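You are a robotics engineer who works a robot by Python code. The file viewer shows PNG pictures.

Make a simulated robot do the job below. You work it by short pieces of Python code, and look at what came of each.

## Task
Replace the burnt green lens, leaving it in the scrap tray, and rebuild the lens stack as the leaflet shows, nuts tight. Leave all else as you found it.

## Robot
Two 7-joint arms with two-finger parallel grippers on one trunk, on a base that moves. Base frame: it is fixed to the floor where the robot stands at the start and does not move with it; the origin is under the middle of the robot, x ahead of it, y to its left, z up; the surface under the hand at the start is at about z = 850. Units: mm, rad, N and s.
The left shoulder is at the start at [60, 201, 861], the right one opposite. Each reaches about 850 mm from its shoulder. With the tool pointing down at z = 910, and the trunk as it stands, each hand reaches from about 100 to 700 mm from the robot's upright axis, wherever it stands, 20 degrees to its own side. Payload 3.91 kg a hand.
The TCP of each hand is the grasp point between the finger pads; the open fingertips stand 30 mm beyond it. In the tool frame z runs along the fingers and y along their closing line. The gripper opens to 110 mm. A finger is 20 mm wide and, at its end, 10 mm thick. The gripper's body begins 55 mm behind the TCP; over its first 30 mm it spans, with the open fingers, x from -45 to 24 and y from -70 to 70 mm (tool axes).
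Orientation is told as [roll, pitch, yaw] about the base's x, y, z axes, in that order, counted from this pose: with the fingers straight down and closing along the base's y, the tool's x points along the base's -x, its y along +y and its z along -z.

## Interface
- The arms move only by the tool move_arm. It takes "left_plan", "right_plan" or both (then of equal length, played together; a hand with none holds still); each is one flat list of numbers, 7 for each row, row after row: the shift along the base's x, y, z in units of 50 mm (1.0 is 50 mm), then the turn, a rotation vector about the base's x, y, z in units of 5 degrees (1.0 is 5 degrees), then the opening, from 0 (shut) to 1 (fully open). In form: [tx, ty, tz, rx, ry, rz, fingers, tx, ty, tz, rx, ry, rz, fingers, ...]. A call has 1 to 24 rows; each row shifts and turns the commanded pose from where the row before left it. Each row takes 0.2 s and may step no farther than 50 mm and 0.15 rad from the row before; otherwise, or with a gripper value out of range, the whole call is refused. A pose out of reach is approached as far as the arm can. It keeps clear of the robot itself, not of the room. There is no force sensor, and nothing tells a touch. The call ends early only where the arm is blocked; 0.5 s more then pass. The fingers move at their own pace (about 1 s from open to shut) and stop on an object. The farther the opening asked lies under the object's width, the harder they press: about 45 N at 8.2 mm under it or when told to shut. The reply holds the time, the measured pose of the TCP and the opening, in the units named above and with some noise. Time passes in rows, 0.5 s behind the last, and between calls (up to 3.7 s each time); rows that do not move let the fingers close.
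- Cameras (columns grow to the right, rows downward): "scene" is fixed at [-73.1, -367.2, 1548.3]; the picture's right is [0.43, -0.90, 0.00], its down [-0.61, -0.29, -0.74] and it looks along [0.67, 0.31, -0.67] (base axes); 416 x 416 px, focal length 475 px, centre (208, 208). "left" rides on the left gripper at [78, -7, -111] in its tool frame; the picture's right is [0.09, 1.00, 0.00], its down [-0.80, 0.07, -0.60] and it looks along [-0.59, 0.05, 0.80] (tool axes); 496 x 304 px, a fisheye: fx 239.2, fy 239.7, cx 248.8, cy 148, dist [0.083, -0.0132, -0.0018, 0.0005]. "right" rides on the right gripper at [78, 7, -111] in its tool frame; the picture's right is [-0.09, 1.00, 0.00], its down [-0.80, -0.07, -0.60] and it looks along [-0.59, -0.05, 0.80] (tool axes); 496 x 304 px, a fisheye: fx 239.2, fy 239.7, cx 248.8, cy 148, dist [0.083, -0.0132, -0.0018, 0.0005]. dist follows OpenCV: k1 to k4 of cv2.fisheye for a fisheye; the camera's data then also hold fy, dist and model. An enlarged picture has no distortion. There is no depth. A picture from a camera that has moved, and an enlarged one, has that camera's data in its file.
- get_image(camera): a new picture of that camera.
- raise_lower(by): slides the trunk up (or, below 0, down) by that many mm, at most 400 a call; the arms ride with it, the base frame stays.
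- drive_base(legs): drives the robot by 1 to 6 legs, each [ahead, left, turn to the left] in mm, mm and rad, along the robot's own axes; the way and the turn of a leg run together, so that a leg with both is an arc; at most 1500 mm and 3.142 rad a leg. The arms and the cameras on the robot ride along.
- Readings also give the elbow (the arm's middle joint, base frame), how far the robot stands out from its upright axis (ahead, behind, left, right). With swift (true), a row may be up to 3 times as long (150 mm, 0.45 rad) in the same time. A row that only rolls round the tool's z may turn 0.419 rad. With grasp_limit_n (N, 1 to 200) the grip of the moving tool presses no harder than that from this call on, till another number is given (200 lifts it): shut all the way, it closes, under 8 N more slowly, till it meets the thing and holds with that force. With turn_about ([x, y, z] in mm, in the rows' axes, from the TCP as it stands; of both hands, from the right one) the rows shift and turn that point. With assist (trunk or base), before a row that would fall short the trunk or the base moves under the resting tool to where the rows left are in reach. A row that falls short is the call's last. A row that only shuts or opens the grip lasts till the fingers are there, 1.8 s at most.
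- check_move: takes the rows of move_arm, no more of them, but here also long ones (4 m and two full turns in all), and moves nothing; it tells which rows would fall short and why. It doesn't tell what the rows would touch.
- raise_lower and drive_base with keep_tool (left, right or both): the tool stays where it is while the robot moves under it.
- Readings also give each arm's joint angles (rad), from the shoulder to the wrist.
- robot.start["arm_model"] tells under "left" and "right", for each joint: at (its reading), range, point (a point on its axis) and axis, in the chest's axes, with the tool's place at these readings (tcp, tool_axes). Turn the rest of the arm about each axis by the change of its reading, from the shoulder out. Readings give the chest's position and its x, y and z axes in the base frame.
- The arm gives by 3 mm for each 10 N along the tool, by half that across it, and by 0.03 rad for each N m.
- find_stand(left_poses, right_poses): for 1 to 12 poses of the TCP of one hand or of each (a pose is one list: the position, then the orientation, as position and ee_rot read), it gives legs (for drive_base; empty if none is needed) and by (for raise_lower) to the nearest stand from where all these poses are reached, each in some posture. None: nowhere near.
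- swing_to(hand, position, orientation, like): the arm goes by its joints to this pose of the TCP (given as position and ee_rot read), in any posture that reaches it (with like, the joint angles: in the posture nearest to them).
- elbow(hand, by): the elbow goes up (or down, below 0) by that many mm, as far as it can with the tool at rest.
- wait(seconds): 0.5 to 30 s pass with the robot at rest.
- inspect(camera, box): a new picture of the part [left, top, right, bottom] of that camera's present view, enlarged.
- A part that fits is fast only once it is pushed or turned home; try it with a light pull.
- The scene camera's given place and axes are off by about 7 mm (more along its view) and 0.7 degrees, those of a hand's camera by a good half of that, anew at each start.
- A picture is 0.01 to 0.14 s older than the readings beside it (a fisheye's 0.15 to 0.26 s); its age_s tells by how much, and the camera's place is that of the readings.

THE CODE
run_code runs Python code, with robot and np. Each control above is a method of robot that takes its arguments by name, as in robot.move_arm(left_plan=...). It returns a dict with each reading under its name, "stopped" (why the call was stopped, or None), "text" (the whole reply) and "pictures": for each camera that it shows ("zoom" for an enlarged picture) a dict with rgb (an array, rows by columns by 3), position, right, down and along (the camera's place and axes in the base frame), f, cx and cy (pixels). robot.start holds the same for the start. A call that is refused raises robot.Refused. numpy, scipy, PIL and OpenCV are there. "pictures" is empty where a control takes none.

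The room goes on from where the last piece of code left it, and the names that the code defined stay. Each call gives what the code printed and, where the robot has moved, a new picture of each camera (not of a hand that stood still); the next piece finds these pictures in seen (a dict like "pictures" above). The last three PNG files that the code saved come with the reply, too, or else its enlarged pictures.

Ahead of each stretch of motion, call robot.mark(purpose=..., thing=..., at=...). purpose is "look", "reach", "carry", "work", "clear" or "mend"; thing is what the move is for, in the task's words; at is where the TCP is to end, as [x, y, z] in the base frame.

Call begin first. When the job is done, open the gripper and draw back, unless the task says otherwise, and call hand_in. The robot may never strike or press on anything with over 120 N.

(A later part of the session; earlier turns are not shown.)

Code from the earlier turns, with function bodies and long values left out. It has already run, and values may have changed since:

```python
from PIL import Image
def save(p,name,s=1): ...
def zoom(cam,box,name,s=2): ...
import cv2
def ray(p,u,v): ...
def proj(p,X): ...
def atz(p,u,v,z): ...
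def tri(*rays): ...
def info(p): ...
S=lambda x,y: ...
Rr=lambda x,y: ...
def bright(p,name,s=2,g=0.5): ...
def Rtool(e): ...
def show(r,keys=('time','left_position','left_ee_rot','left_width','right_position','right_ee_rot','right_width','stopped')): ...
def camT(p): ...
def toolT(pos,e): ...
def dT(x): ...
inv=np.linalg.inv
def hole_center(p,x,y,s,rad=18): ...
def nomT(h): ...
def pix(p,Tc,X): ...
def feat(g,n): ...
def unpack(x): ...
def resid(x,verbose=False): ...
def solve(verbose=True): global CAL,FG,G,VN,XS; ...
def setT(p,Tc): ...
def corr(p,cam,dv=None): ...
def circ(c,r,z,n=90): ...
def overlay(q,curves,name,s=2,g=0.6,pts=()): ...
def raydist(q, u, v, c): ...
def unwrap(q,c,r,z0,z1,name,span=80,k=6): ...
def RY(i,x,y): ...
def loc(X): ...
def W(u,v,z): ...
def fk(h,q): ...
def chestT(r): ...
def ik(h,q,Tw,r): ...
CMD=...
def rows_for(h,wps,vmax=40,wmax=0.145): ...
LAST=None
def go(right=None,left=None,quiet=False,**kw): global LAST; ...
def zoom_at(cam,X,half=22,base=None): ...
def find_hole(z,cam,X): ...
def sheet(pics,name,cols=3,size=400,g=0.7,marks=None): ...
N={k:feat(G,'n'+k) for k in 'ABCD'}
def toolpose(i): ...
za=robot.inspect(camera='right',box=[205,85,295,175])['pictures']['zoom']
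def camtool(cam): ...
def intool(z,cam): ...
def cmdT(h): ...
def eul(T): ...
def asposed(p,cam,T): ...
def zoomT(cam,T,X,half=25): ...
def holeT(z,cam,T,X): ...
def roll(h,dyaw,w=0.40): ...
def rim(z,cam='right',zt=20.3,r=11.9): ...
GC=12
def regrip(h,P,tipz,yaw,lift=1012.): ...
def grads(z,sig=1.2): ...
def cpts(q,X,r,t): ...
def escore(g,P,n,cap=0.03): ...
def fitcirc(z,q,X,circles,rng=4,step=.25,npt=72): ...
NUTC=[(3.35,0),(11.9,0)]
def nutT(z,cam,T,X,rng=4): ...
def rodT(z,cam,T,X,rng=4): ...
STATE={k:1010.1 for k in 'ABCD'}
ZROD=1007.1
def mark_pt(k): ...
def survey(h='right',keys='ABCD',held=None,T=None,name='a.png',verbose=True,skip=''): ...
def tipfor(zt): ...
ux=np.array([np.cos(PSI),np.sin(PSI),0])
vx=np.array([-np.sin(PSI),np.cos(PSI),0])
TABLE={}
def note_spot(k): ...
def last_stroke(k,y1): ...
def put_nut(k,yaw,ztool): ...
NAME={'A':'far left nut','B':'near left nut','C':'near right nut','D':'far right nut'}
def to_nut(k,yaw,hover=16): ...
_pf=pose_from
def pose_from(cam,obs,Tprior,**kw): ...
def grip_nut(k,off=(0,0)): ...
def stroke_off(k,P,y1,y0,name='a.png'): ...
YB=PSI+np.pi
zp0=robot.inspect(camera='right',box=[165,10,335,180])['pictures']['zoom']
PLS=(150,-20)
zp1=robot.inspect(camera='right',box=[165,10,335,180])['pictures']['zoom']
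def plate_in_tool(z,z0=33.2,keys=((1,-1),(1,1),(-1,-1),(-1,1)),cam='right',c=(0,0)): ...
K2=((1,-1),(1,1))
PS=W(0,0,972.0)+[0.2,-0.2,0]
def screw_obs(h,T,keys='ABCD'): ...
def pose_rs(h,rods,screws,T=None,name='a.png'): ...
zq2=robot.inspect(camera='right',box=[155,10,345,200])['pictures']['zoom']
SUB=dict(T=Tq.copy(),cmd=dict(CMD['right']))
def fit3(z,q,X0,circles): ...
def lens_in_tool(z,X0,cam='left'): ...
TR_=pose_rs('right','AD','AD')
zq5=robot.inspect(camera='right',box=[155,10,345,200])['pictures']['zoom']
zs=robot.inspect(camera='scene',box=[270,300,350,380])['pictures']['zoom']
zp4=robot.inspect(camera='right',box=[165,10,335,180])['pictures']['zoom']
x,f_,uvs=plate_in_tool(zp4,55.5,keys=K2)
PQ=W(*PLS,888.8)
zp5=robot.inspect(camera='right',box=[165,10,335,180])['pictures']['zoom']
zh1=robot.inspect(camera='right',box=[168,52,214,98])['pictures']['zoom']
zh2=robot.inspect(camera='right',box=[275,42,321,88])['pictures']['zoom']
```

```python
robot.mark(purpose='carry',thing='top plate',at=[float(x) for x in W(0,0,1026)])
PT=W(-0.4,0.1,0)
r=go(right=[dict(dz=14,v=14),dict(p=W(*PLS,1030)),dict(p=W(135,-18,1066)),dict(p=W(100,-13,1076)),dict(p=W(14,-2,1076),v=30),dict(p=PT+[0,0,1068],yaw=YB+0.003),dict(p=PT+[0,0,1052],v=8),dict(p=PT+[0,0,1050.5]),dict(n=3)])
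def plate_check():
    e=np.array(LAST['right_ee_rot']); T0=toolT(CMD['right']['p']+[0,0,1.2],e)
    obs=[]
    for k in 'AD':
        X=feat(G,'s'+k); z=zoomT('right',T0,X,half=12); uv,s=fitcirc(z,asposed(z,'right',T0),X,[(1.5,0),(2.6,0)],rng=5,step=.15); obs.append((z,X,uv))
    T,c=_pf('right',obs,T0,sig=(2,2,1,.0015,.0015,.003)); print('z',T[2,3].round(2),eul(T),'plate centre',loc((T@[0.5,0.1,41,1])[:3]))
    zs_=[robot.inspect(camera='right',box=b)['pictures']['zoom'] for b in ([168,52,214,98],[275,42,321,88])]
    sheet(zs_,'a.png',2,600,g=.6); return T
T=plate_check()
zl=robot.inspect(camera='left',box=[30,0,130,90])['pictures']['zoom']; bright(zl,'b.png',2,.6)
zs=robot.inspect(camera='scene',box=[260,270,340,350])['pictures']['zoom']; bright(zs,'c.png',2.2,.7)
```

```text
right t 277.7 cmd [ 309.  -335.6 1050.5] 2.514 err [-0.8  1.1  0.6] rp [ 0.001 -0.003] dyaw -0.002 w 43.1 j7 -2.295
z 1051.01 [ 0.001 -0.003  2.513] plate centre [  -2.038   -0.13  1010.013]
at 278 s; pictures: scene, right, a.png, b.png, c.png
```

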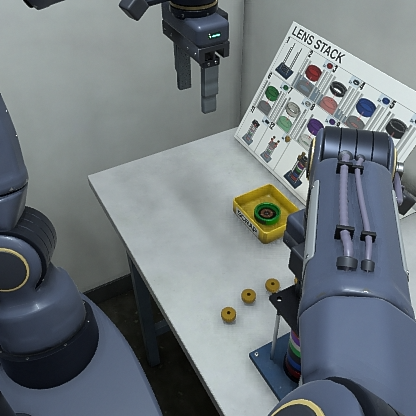

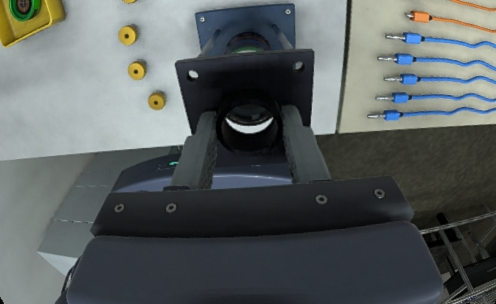

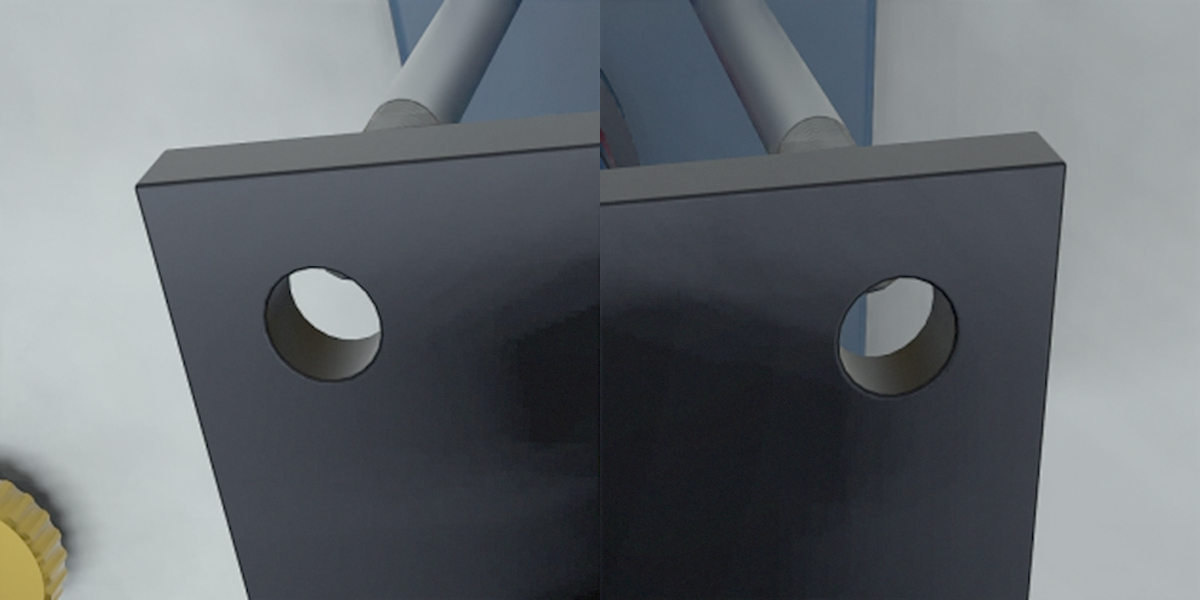

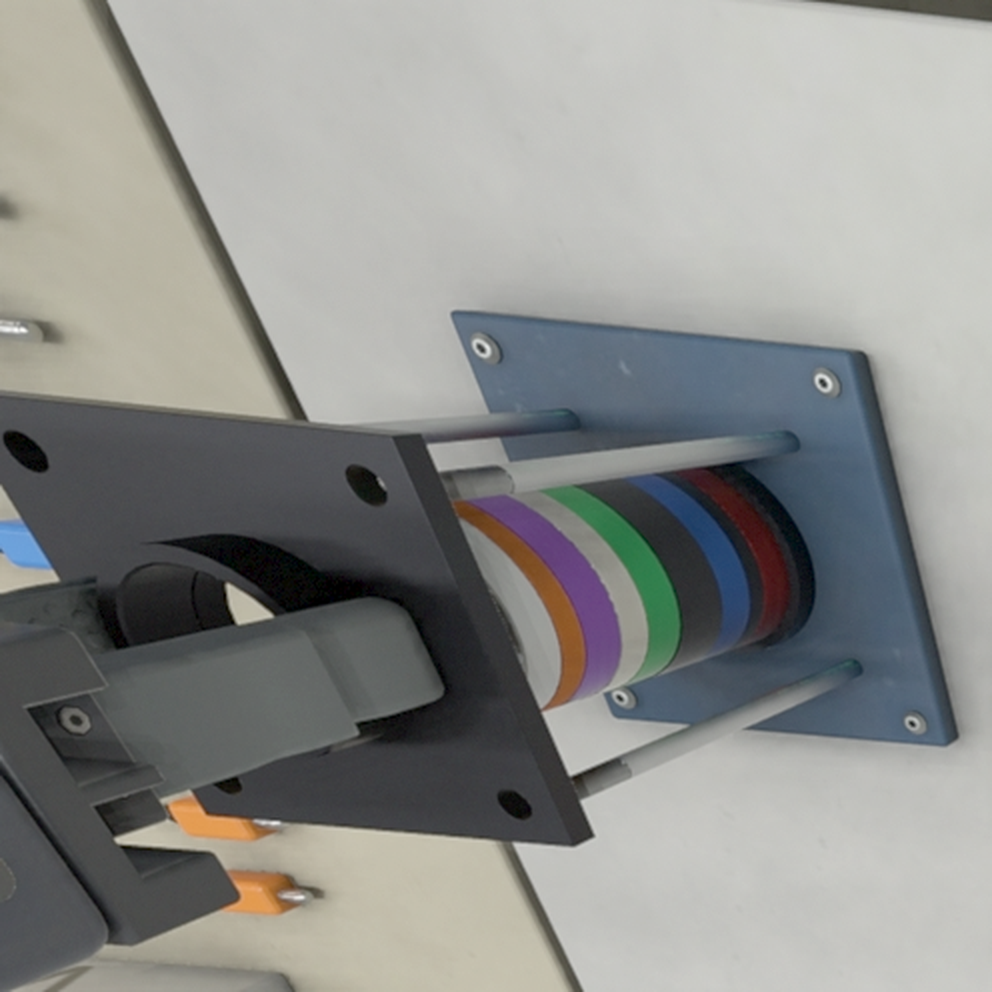

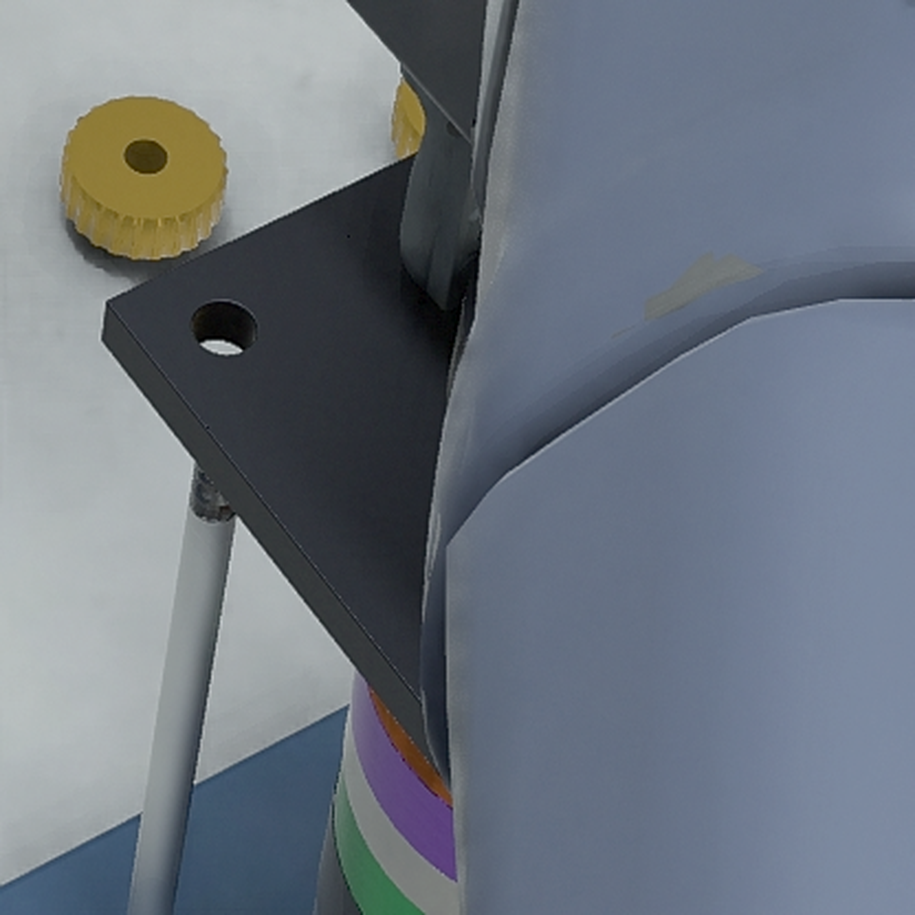

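```python
r=go(right=[dict(p=CMD['right']['p']+1.6*ux+[0,0,-1.5]),dict(n=3)])
T=plate_check()
```

```text
right t 278.6 cmd [ 310.3 -336.6 1049. ] 2.514 err [-2.1 -0.1  0.4] rp [ 0.001 -0.003] dyaw -0.002 w 43.1 j7 -2.297
z 1049.91 [ 0.001 -0.003  2.513] plate centre [  -0.104   -0.342 1008.904]
at 279 s; pictures: scene, a.png
```

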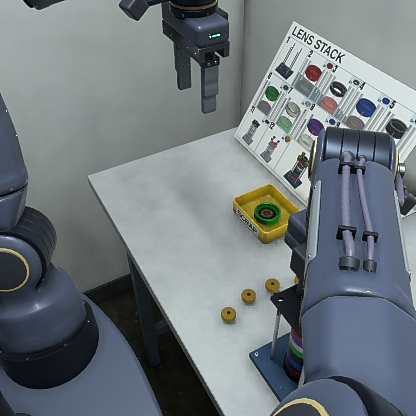

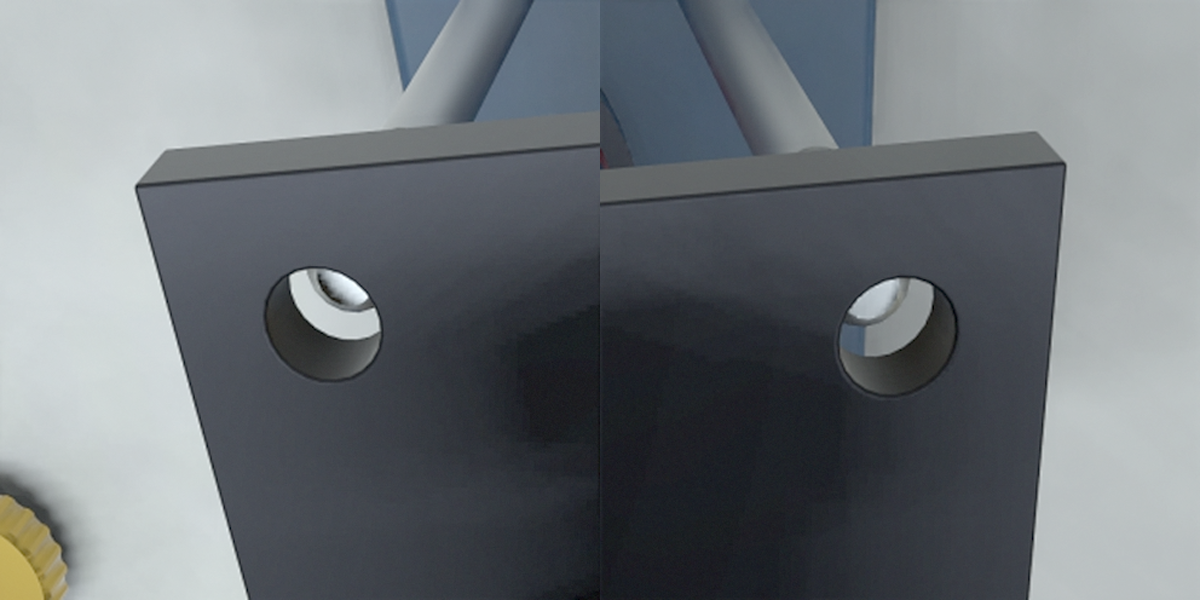

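```python
r=go(right=[dict(dz=-8,n=3),dict(n=1)])
T=plate_check()
assert T[2,3]<1044.5
robot.mark(purpose='work',thing='top plate (press home)',at=[float(CMD['right']['p'][0]),float(CMD['right']['p'][1]),1026.])
r=go(right=[dict(dz=-10,n=3),dict(dz=-7,n=3),dict(n=2)])
T=pose_rs('right','AD','AD'); print('plate',loc((T@[0.5,0.1,33.3,1])[:3]))
zp6=robot.inspect(camera='right',box=[165,10,335,180])['pictures']['zoom']; sheet([zp0,zp6],'b.png',2,700,g=.55)
```

```text
right t 279.5 cmd [ 310.3 -336.6 1041. ] 2.514 err [ 0.9  0.8 -0.4] rp [ 0.001 -0.003] dyaw -0.002 w 43.1 j7 -2.29
z 1042.95 [ 0.001 -0.003  2.513] plate centre [   0.358   -0.264 1001.954]
right t 281.2 cmd [ 310.3 -336.6 1024. ] 2.514 err [0.8 0.3 3.6] rp [ 0.001 -0.003] dyaw 0.0 w 43.1 j7 -2.281
tool-cmd [-0.82  0.55  4.33] z 1028.33 [ 0.001 -0.002  2.515] cost 2.7 axis in tool [-0.16  0.04]
plate [  0.648  -0.064 995.032]
at 281 s; pictures: scene, right, a.png, b.png
```

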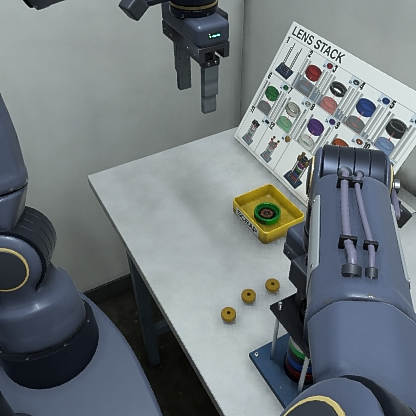

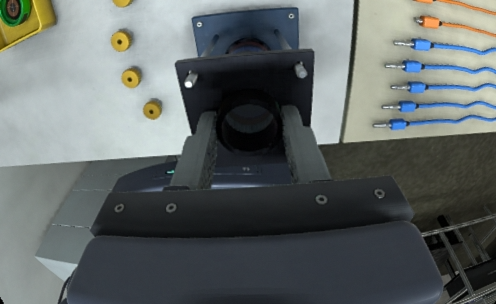

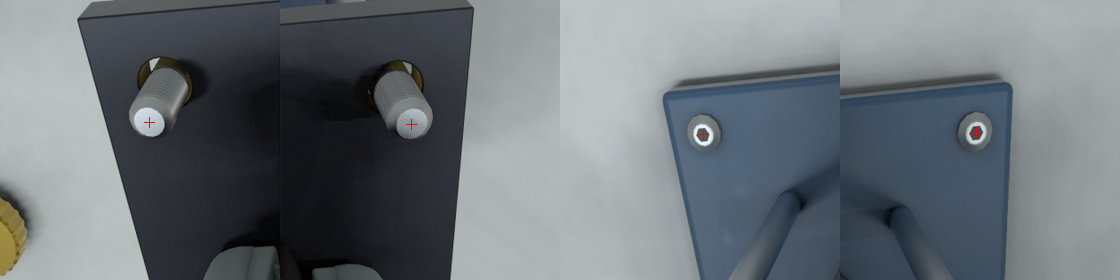

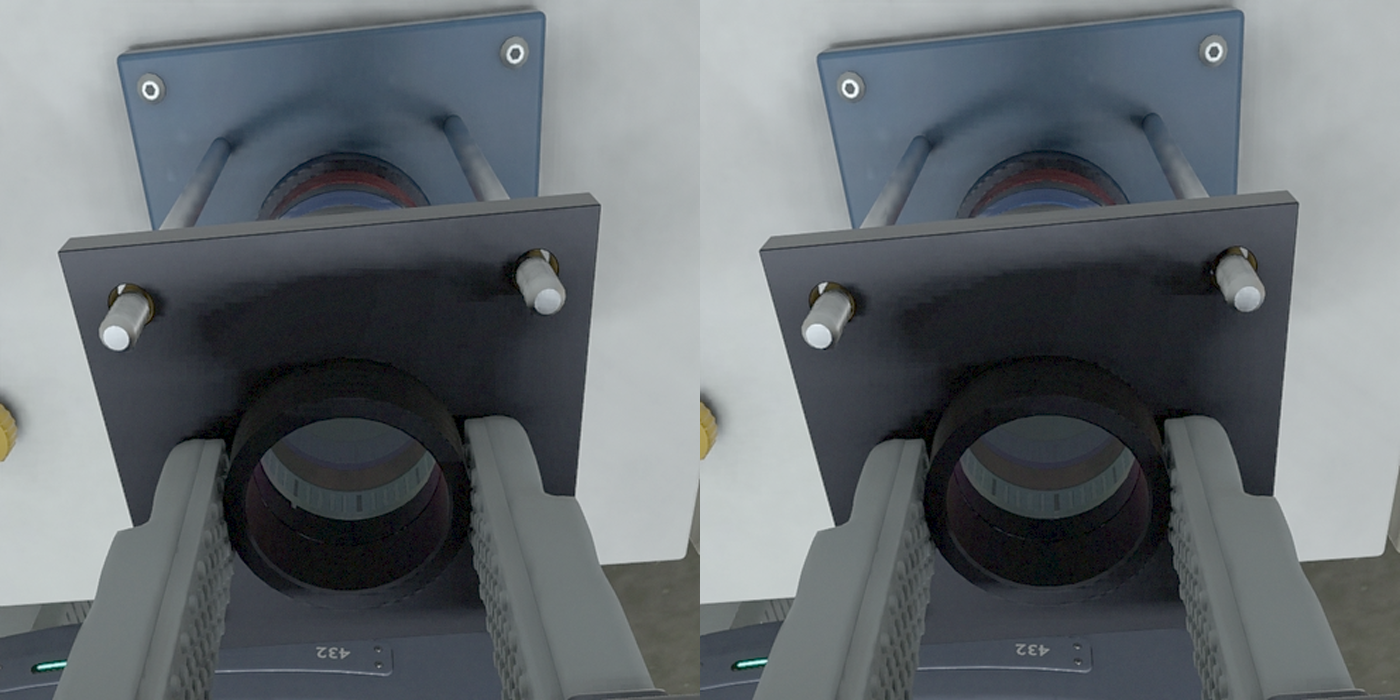

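```python
def nut_in_tool(z,X0):
    q=intool(z,'right'); X0=np.array(X0,float)
    uv,s=fitcirc(z,q,X0,NUTC,rng=4); Xb=atz(q,*uv,X0[2]); o,d=ray(q,*uv)
    return max((fit3(z,q,Xb+d*dz/d[2],NUTC) for dz in np.arange(-4,4.1,2)),key=lambda t:t[1])
def look_nut(zt,name='a.png'):
    z=zoomT('right',np.eye(4),np.array([0,0,zt]),half=28); X,s=nut_in_tool(z,[0,0,zt])
    overlay(intool(z,'right'),[circ(X,r_,X[2]) for r_,_ in NUTC],name,s=1); return X,s
def to_table_nut(k,yaw,w0):
    P=TABLE[k]['P'].copy(); P[2]=0; l=loc(P); c=loc(CMD['right']['p']); y0=CMD['right']['yaw']; f=lambda a:y0+(yaw-y0)*a
    robot.mark(purpose='reach',thing=NAME[k],at=[float(P[0]),float(P[1]),885.])
    w=w0+[dict(p=W(c[0]+.08*(l[0]-c[0]),c[1]+10,1064),yaw=f(.15),g=36),dict(p=W(c[0]+.8*(l[0]-c[0]),l[1]-25,1058),yaw=f(.6)),dict(p=P+[0,0,1020],yaw=f(.75)),dict(p=P+[0,0,925],yaw=yaw),dict(p=P+[0,0,907],v=12),dict(p=P+[0,0,906]),dict(n=2)]
    go(right=w); X,s=look_nut(42); print('nut in tool',X,s); return X
robot.mark(purpose='clear',thing='top plate',at=[float(x) for x in W(0,0,1050)])
go(right=[dict(g=58),dict(dz=26,v=13)],quiet=True)
X=to_table_nut('D',2.51,[])
```

```text
right t 285.7 cmd [ 440.2 -243.3  906. ] 2.51 err [0.1 0.7 2.4] rp [0.    0.001] dyaw 0.004 w 36.3 j7 -1.955
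nut in tool [-0.958  0.648 44.756] 2.7439764396780864
at 286 s; pictures: scene, right, a.png
```

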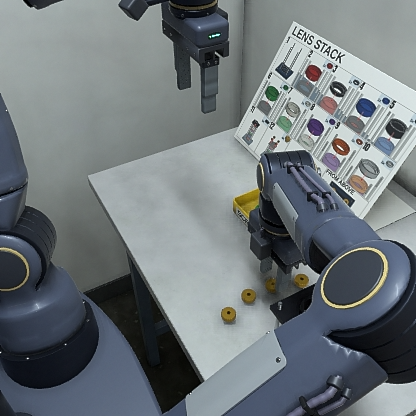

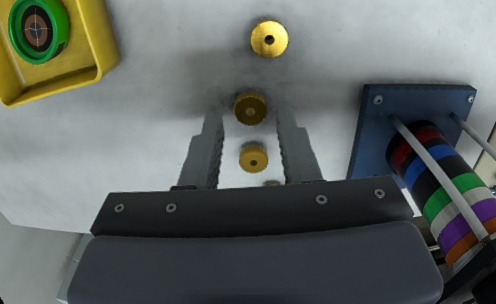

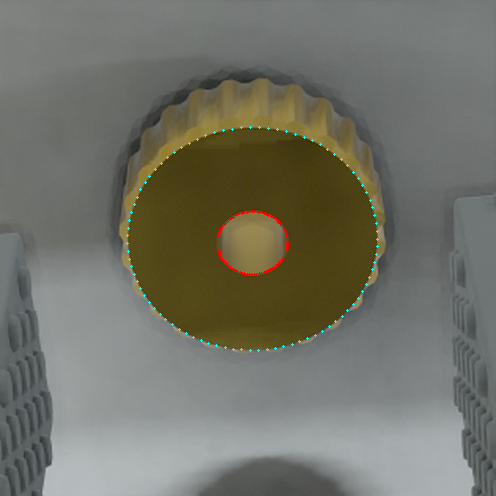

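```python
def pick_nut(k,X):
    T=cmdT('right'); P=(T@np.array([X[0]*.8,X[1]*.8,0,1]))[:3]; P[2]=CMD['right']['p'][2]-(X[2]-21.0)
    go(right=[dict(p=P+[0,0,3],v=11),dict(p=P),dict(g=GC),dict(n=1)]); Xh,s=look_nut(20.5,'b.png'); print('in hand',Xh,s); return Xh
def hidden(T,X,held=True):
    cam=(T@camtool('right'))[:3,3]
    if X[2]<985:
        for zz in (986,994):
            Q=loc(cam+(X-cam)*(zz-cam[2])/(X[2]-cam[2]))
            if max(abs(Q[0]),abs(Q[1]))<48: return True
        for zz in np.linspace(865,986,14):
            Q=loc(cam+(X-cam)*(zz-cam[2])/(X[2]-cam[2]))
            if np.hypot(Q[0],Q[1])<33 or (np.hypot(abs(Q[0])-34,abs(Q[1])-34)<6.5): return True
    Ti=inv(T); a=(Ti@np.append(cam,1))[:3]; b=(Ti@np.append(X,1))[:3]; hw=12 if CMD['right']['g']<=GC else CMD['right']['g']/2
    for t in np.linspace(0.2,0.97,120):
        p=a+(b-a)*t
        if abs(p[0])<13 and hw-3<abs(p[1])<hw+(13 if p[2]>6 else 20) and -60<p[2]<32: return True
        if held and np.hypot(p[0],p[1])<15.5 and 18<p[2]<33: return True
        if -46<p[0]<26 and abs(p[1])<72 and -90<p[2]<-53: return True
    return False
def locate(skip='',name='a.png',verbose=True,held=True):
    e=np.array(LAST['right_ee_rot']); T0=toolT(CMD['right']['p']+[0,0,1.0],e); obs=[]; tags=''
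    for k in 'ABCD':
        X=mark_pt(k)
        if k not in skip and not hidden(T0,X,held):
            z=zoomT('right',T0,X,half=25 if STATE[k] else 14)
            if z is not None: obs.append((z,X,(nutT if STATE[k] else rodT)(z,'right',T0,X,rng=5))); tags+=k
    for k in 'ABCD':
        X=feat(G,'s'+k)
        if not hidden(T0,X,held):
            z=zoomT('right',T0,X,half=12)
            if z is not None: obs.append((z,X,fitcirc(z,asposed(z,'right',T0),X,[(1.5,0),(2.6,0)],rng=6,step=.15)[0])); tags+=k.lower()
    if name and obs: sheet([o[0] for o in obs],name,cols=len(obs),marks=[[o[2]] for o in obs],size=260)
    T,c=_pf('right',obs,T0,sig=(2,2,2,.002,.002,.004))
    if verbose: print('refs',tags,'tool-cmd',(T[:3,3]-CMD['right']['p']).round(2),eul(T),'cost',round(c,1))
    return T
def over_rod(k,Xh,yaw,gap=3.0):
    robot.mark(purpose='carry',thing=NAME[k],at=[float(N[k][0]),float(N[k][1]),1034.])
    c=loc(CMD['right']['p']); n=loc(N[k]); y0=CMD['right']['yaw']; s=np.sign(yaw-y0); D=abs(yaw-y0); a=lambda x:y0+s*min(x,D)
    off=toolT([0,0,0],[0,0,yaw])[:3,:3]@np.array([Xh[0],Xh[1],0]); P=np.array([*N[k][:2],0])-off; zh=ZROD+gap+16+Xh[2]-1.2
    w=[dict(dz=16,v=16),dict(p=W(c[0],c[1],1022),yaw=a(.56)),dict(p=W(c[0]+.15*(n[0]-c[0]),c[1]-20,1062),yaw=a(.84)),
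       dict(p=W(n[0]+.15*(c[0]-n[0]),n[1]+.15*(c[1]-n[1]),1070),yaw=a(1.4)),dict(p=P+[0,0,zh+12],yaw=a(1.68))]
    if D>1.85: w+=[dict(yaw=yaw-s*.12,w=.41)]
    w+=[dict(p=P+[0,0,zh+2],yaw=yaw),dict(p=P+[0,0,zh]),dict(n=3)]
    go(right=w); return nut_off(k,Xh)
def nut_off(k,Xh):
    T=locate(skip=k); B=(T@np.array([Xh[0],Xh[1],Xh[2]+16,1]))[:3]; d=B-np.array([*N[k][:2],ZROD]); print('nut bottom - rod tip',d.round(2)); return d
XH=pick_nut('D',X)
d=over_rod('D',XH,2.51)
```

```text
right t 287.5 cmd [ 439.3 -243.2  882.2] 2.51 err [0.4 0.8 2.4] rp [0.002 0.001] dyaw 0.004 w 24.0 j7 -1.939
in hand [-1.482 -0.114 20.44 ] 2.668777172117934
right t 291.0 cmd [ 317.8 -384.4 1045.3] 2.51 err [0.9 0.4 0.5] rp [0.002 0.   ] dyaw 0.004 w 24.0 j7 -2.41
refs Aad tool-cmd [-0.71 -0.17  0.22] [0.001 0.001 2.515] cost 0.5
nut bottom - rod tip [-0.71 -0.23  2.02]
at 291 s; pictures: scene, right, b.png, a.png
```

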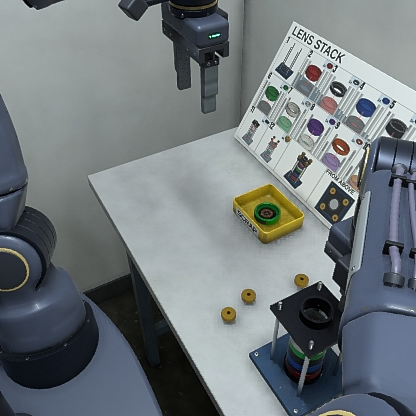

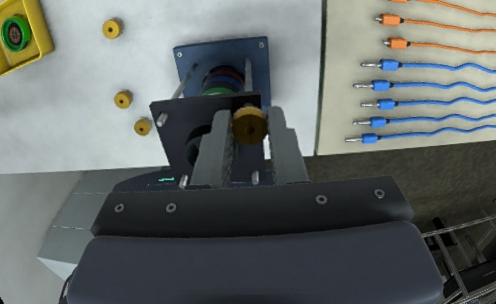

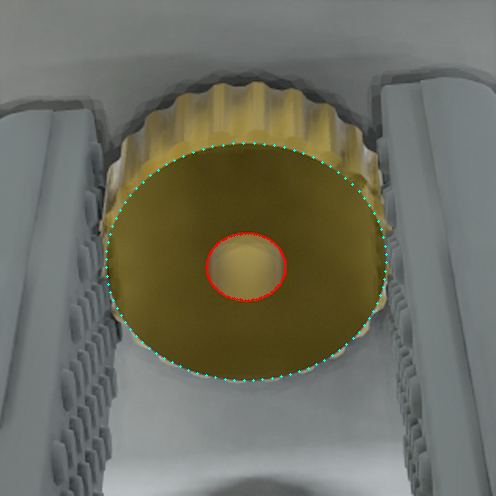

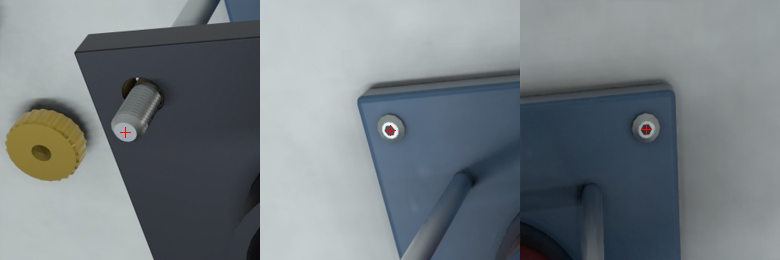

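```python
def slip_on(k,Xh,d):
    p=CMD['right']['p']-np.array([d[0],d[1],0])*0.8
    go(right=[dict(p=p+[0,0,-1]),dict(p=p+[0,0,-(d[2]+5)],n=2),dict(n=2)]); d2=nut_off(k,Xh)
    X2,s=look_nut(Xh[2],'b.png'); print('in hand',X2)
    assert d2[2]<-2.2 and abs(X2[2]-Xh[2])<1.2,'caught on the tip?'
    z=1014.0+Xh[2]-3.0
    go(right=[dict(p=[*(0.5*(CMD['right']['p'][:2]+N[k][:2])),z],n=3),dict(p=[*N[k][:2],z]),dict(n=1)]); d3=nut_off(k,Xh); print('nut top',round(d3[2]+ZROD+16,2))
    STATE[k]=1014.0
slip_on('D',XH,d)
```

```text
right t 292.1 cmd [ 318.3 -384.2 1038.3] 2.51 err [-0.8 -0.2  0.4] rp [0.002 0.   ] dyaw 0.004 w 24.0 j7 -2.403
refs Aad tool-cmd [-0.95  0.33  0.5 ] [0.002 0.001 2.515] cost 0.3
nut bottom - rod tip [-0.41  0.45 -4.72]
in hand [-1.314 -0.085 20.153]
right t 293.2 cmd [ 316.7 -383.4 1031.4] 2.51 err [ 1.2 -0.9  2.7] rp [0.001 0.007] dyaw 0.003 w 23.5 j7 -2.402
refs Aad tool-cmd [ 0.69 -0.29  2.65] [0.001 0.007 2.514] cost 0.5
nut bottom - rod tip [-0.26  0.49 -9.46]
nut top 1013.64
at 293 s; pictures: scene, right, b.png, a.png
```

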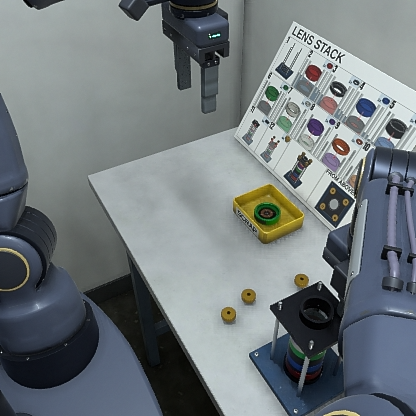

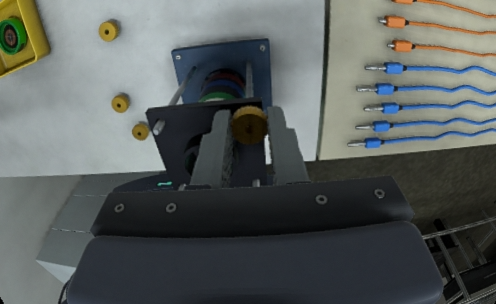

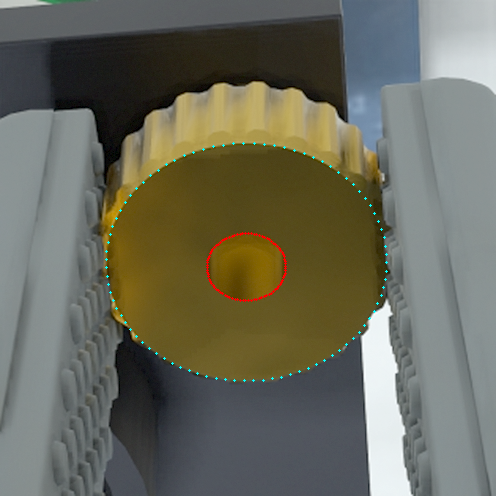

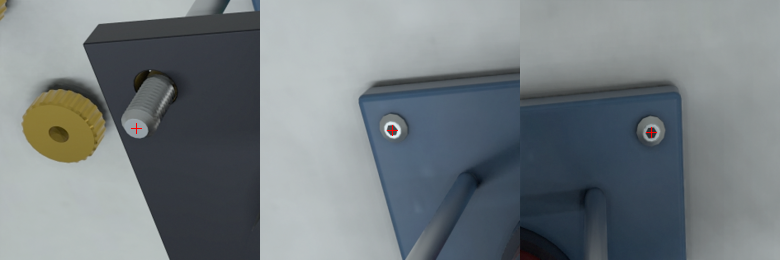

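```python
def nut_height(k,name='a.png'):
    T=locate(skip=k,name=name,verbose=False); X=mark_pt(k); z=zoomT('right',T,X,half=28); uv=nutT(z,'right',T,X)
    dd,zz=raydist(asposed(z,'right',T),*uv,N[k]); it=(inv(T)@np.array([*N[k][:2],zz,1]))[:3]
    print('nut top',round(zz,2),'miss',round(dd,2),'in tool',it.round(1),'tool-cmd',(T[:3,3]-CMD['right']['p']).round(1)); return zz,z
ON={k:0. for k in 'ABCD'}
def dyaw(r): return (r['right_ee_rot'][2]-CMD['right']['yaw']+np.pi)%(2*np.pi)-np.pi
def stroke_on(k,y1,y0):
    d=CMD['right']['yaw']-y1; zt=max(1010.1,STATE[k]-d/(2*np.pi))
    r=go(right=[dict(yaw=y1,w=0.41)],quiet=True); ON[k]+=d; STATE[k]=zt; e=dyaw(r)
    r=go(right=regrip('right',N[k],zt-10.6,y0),quiet=True)
    print(k,'t',r['time'],'turns',round(ON[k]/2/np.pi,2),'end dyaw',round(e,3),'w',r['right_width'],'expect',round(zt,1),end=' ')
    zz,z=nut_height(k); sheet([z],'b.png',1,496); return zz
robot.mark(purpose='work',thing='far right nut (screw on and tighten)',at=[float(N['D'][0]),float(N['D'][1]),1030.])
zz=stroke_on('D',-2.2,2.51)
zz=stroke_on('D',-2.2,2.51)
```

```text
D t 300.6 turns 0.75 end dyaw 0.001 w 23.1 expect 1013.3 nut top 1013.07 miss 0.03 in tool [-0.1 -0.1 20.3] tool-cmd [ 0.1 -0.1  0.8]
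D t 308.2 turns 1.5 end dyaw -0.01 w 23.7 expect 1012.5 nut top 1012.44 miss 0.02 in tool [ 1.1 -0.1 21.2] tool-cmd [-0.9  0.6  1.8]
at 308 s; pictures: scene, a.png, b.png
```

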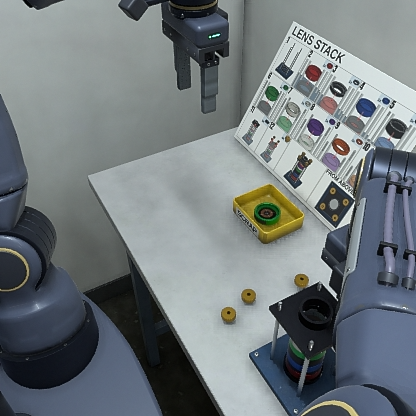

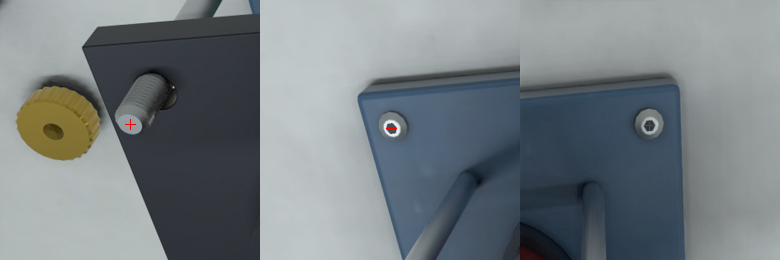

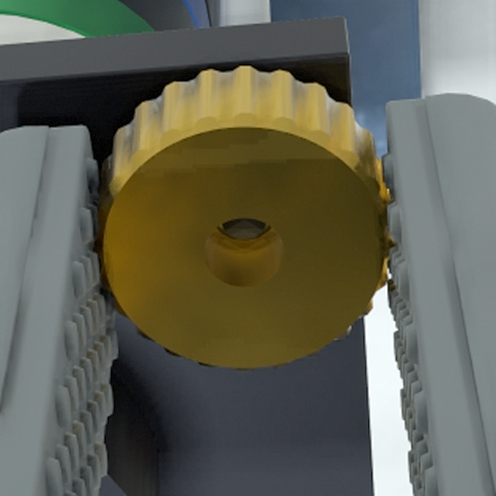

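```python
for i in range(3): zz=stroke_on('D',-2.2,2.51)
```

```text
D t 315.6 turns 2.25 end dyaw -0.006 w 22.8 expect 1011.8 nut top 1011.56 miss 0.06 in tool [ 0.8 -0.2 21. ] tool-cmd [-0.9  0.2  1.4]
D t 323.2 turns 3.0 end dyaw -0.009 w 23.8 expect 1011.0 nut top 1010.9 miss 0.06 in tool [ 1.4 -0.2 20.5] tool-cmd [-1.2  0.5  1. ]
D t 330.5 turns 3.75 end dyaw -0.005 w 22.7 expect 1010.3 nut top 1010.18 miss 0.07 in tool [-0.5 -0.  20.1] tool-cmd [ 0.4 -0.4  0.6]
at 331 s; pictures: scene, right, a.png, b.png
```

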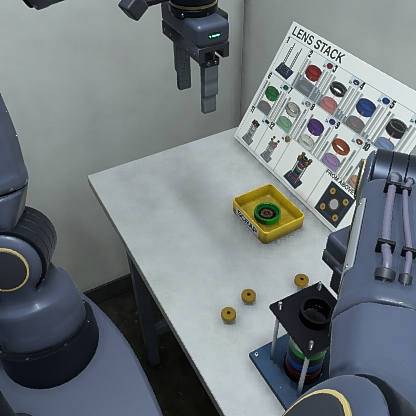

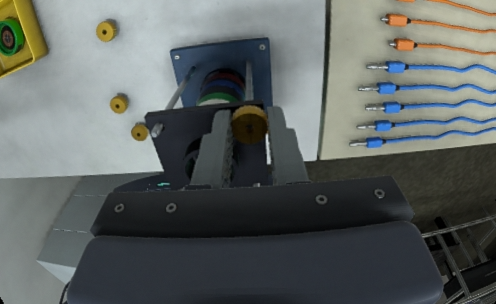

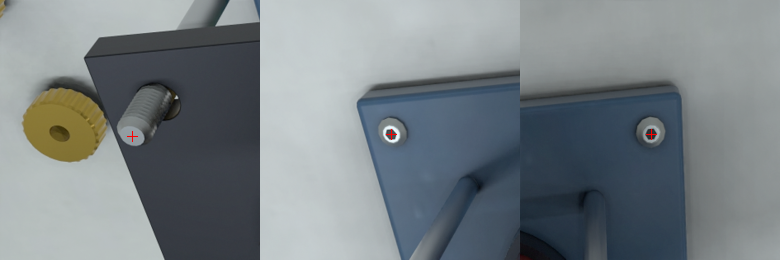

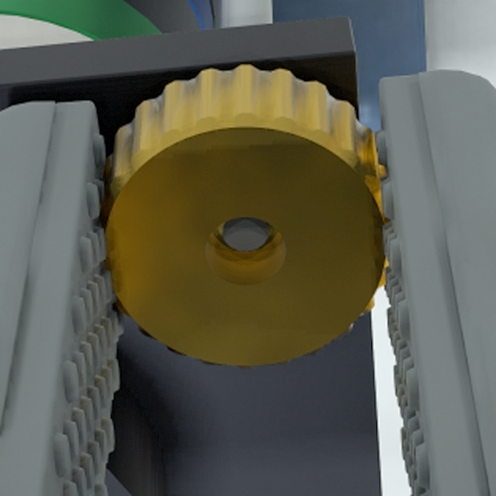

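```python
def knurl(z):
    """phase (deg, mod 15) of the knurl in the tool frame, from the outline at the near side"""
    q=intool(z,'right'); uv,s=fitcirc(z,q,np.array([0,0,20.3]),NUTC,rng=4); c=atz(q,*uv,20.3)
    th=np.radians(np.arange(-45,45,.25)); rows=[]
    for rr,dz in [(11.7,0),(12.0,0),(12.2,0),(12.4,0),(12.5,1),(12.5,3),(12.5,5),(12.5,7),(12.2,9),(12.4,9),(12.6,9),(12.9,9)]:
        P=proj(q,np.stack([c[0]+rr*np.cos(th),c[1]+rr*np.sin(th),np.full_like(th,20.3+dz)],1))-.5
        rows.append(cv2.remap(np.asarray(z['rgb']).astype('uint8'),P[None,:,0].astype('f4'),P[None,:,1].astype('f4'),cv2.INTER_LINEAR)[0])
    return c,np.array(rows)
KZ=[]
def snap():
    z=robot.inspect(camera='right',box=[222,96,278,152])['pictures']['zoom']; KZ.append(z); return z
def strips(zs,name='c.png'):
    A=[]
    for z in zs:
        c,a=knurl(z); a=a/max(1,a.max())
        A.append(cv2.resize((a**.6*255).astype('uint8'),(900,84),interpolation=cv2.INTER_CUBIC)); A.append(np.full((4,900,3),255,'uint8')); print('x',c[0].round(2),end=' ')
    Image.fromarray(np.vstack(A)).save(name)
snap()
for i in range(7):
    r=go(right=[dict(yaw=CMD['right']['yaw']-0.6,w=0.3)],quiet=True); ON['D']+=0.6; snap()
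    print(round(CMD['right']['yaw'],2),'turns',round(ON['D']/2/np.pi,2),'dyaw',round(dyaw(r),3),r['right_width'],(np.array(r['right_position'])-CMD['right']['p']).round(1))
    if dyaw(r)>0.015: break
strips(KZ); sheet(KZ,'b.png',4,300)
```

```text
1.91 turns 3.84 dyaw -0.001 22.7 [ 2.  -1.4  0.1]
1.31 turns 3.94 dyaw 0.0 22.7 [ 2.2 -1.4  0. ]
0.71 turns 4.03 dyaw -0.001 22.7 [ 1.3 -0.3  0.9]
0.11 turns 4.13 dyaw 0.001 22.7 [ 1.4 -0.5  0.9]
-0.49 turns 4.23 dyaw 0.003 22.7 [ 1.3 -0.8  0.8]
-1.09 turns 4.32 dyaw -0.001 22.7 [ 1.3 -1.   0.1]
-1.69 turns 4.42 dyaw -0.001 22.7 [ 1.1 -1.1  0. ]
x -0.62 x -0.65 x -0.63 x -0.62 x -0.63 x -0.65 x -0.66 x -0.66
at 336 s; pictures: scene, right, c.png, b.png
```

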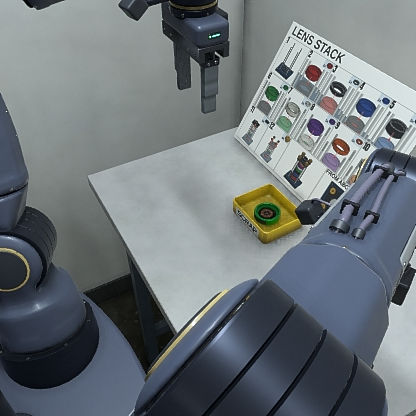

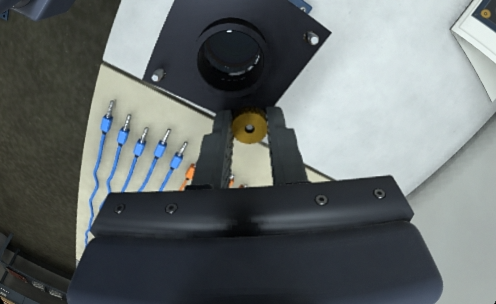

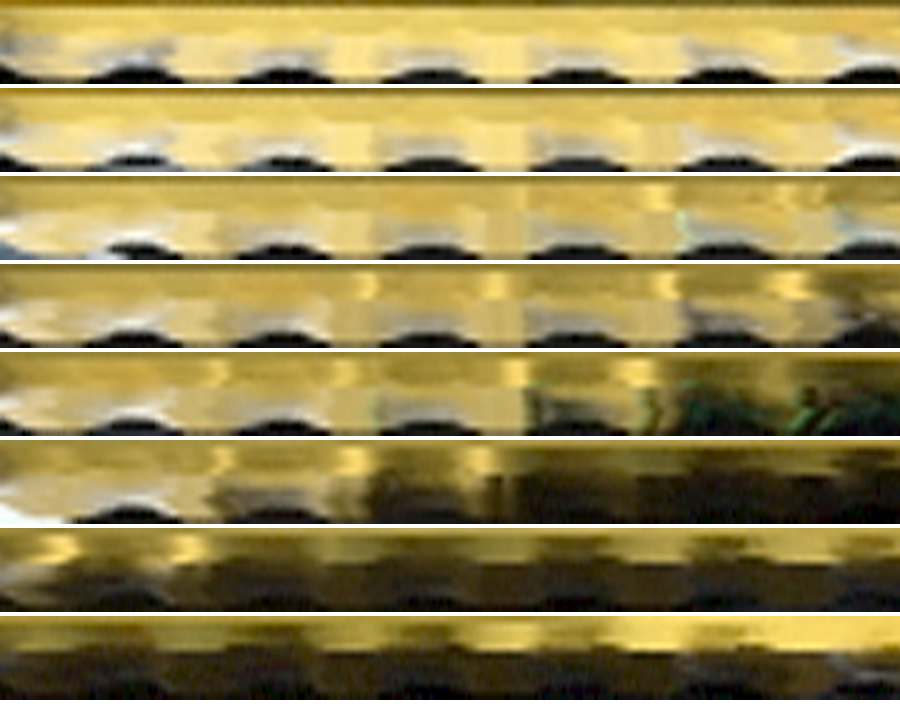

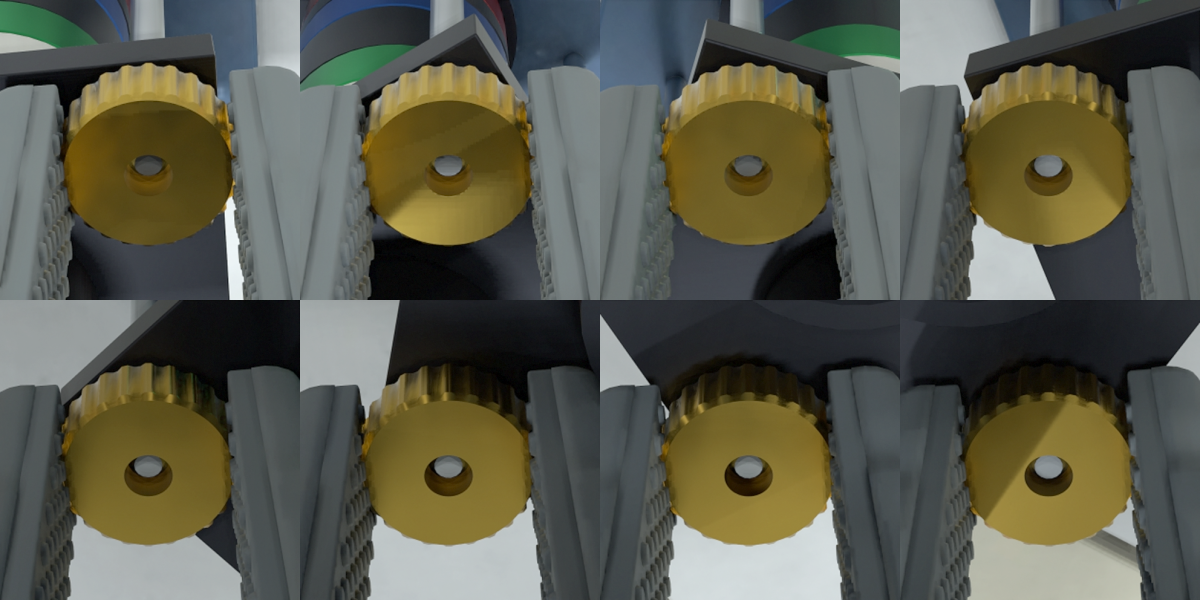

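```python
zr=robot.inspect(camera='right',box=[140,0,340,200])['pictures']['zoom']; bright(zr,'a.png',2,.5)
zl=robot.inspect(camera='left',box=[30,15,130,90])['pictures']['zoom']; bright(zl,'b.png',2,.5)
sheet([za,KZ[-1]],'c.png',2,600)
print(LAST['text'])
```

```text
time: 336.4
left_position: [485.1, -77.4, 1202.7]
left_ee_rot: [0.003, 0.003, -0.628]
left_width: 67.9
left_joint angles: [-0.333, 0.094, 0.061, 1.346, -0.34, 1.827, 0.347]
left_elbow: [313.3, 170.5, 1330.7]
right_position: [317.8, -384.5, 1029.7]
right_ee_rot: [0.002, -0.004, -1.691]
right_width: 22.7
right_joint angles: [-0.293, 0.333, 0.093, 1.676, -0.374, 1.288, 1.559]
right_elbow: [17.6, -341.6, 1317.8]
right joints allow a turn about the tool's z of: [1.571, -5.236]
trunk travel left (down, up): [-455.0, 135.0]
robot x, y, heading: [55.7, -17.6, -0.647]
stands out: [490.0, 287.0, 380.0, 352.0]
chest position: [57.3, -19.0, 1010.7]
chest axes: [[0.7982, -0.6024, -0.0023], [0.6024, 0.7982, -0.0001], [0.0019, -0.0013, 1.0]]
at 336 s; pictures: a.png, b.png, c.png
```

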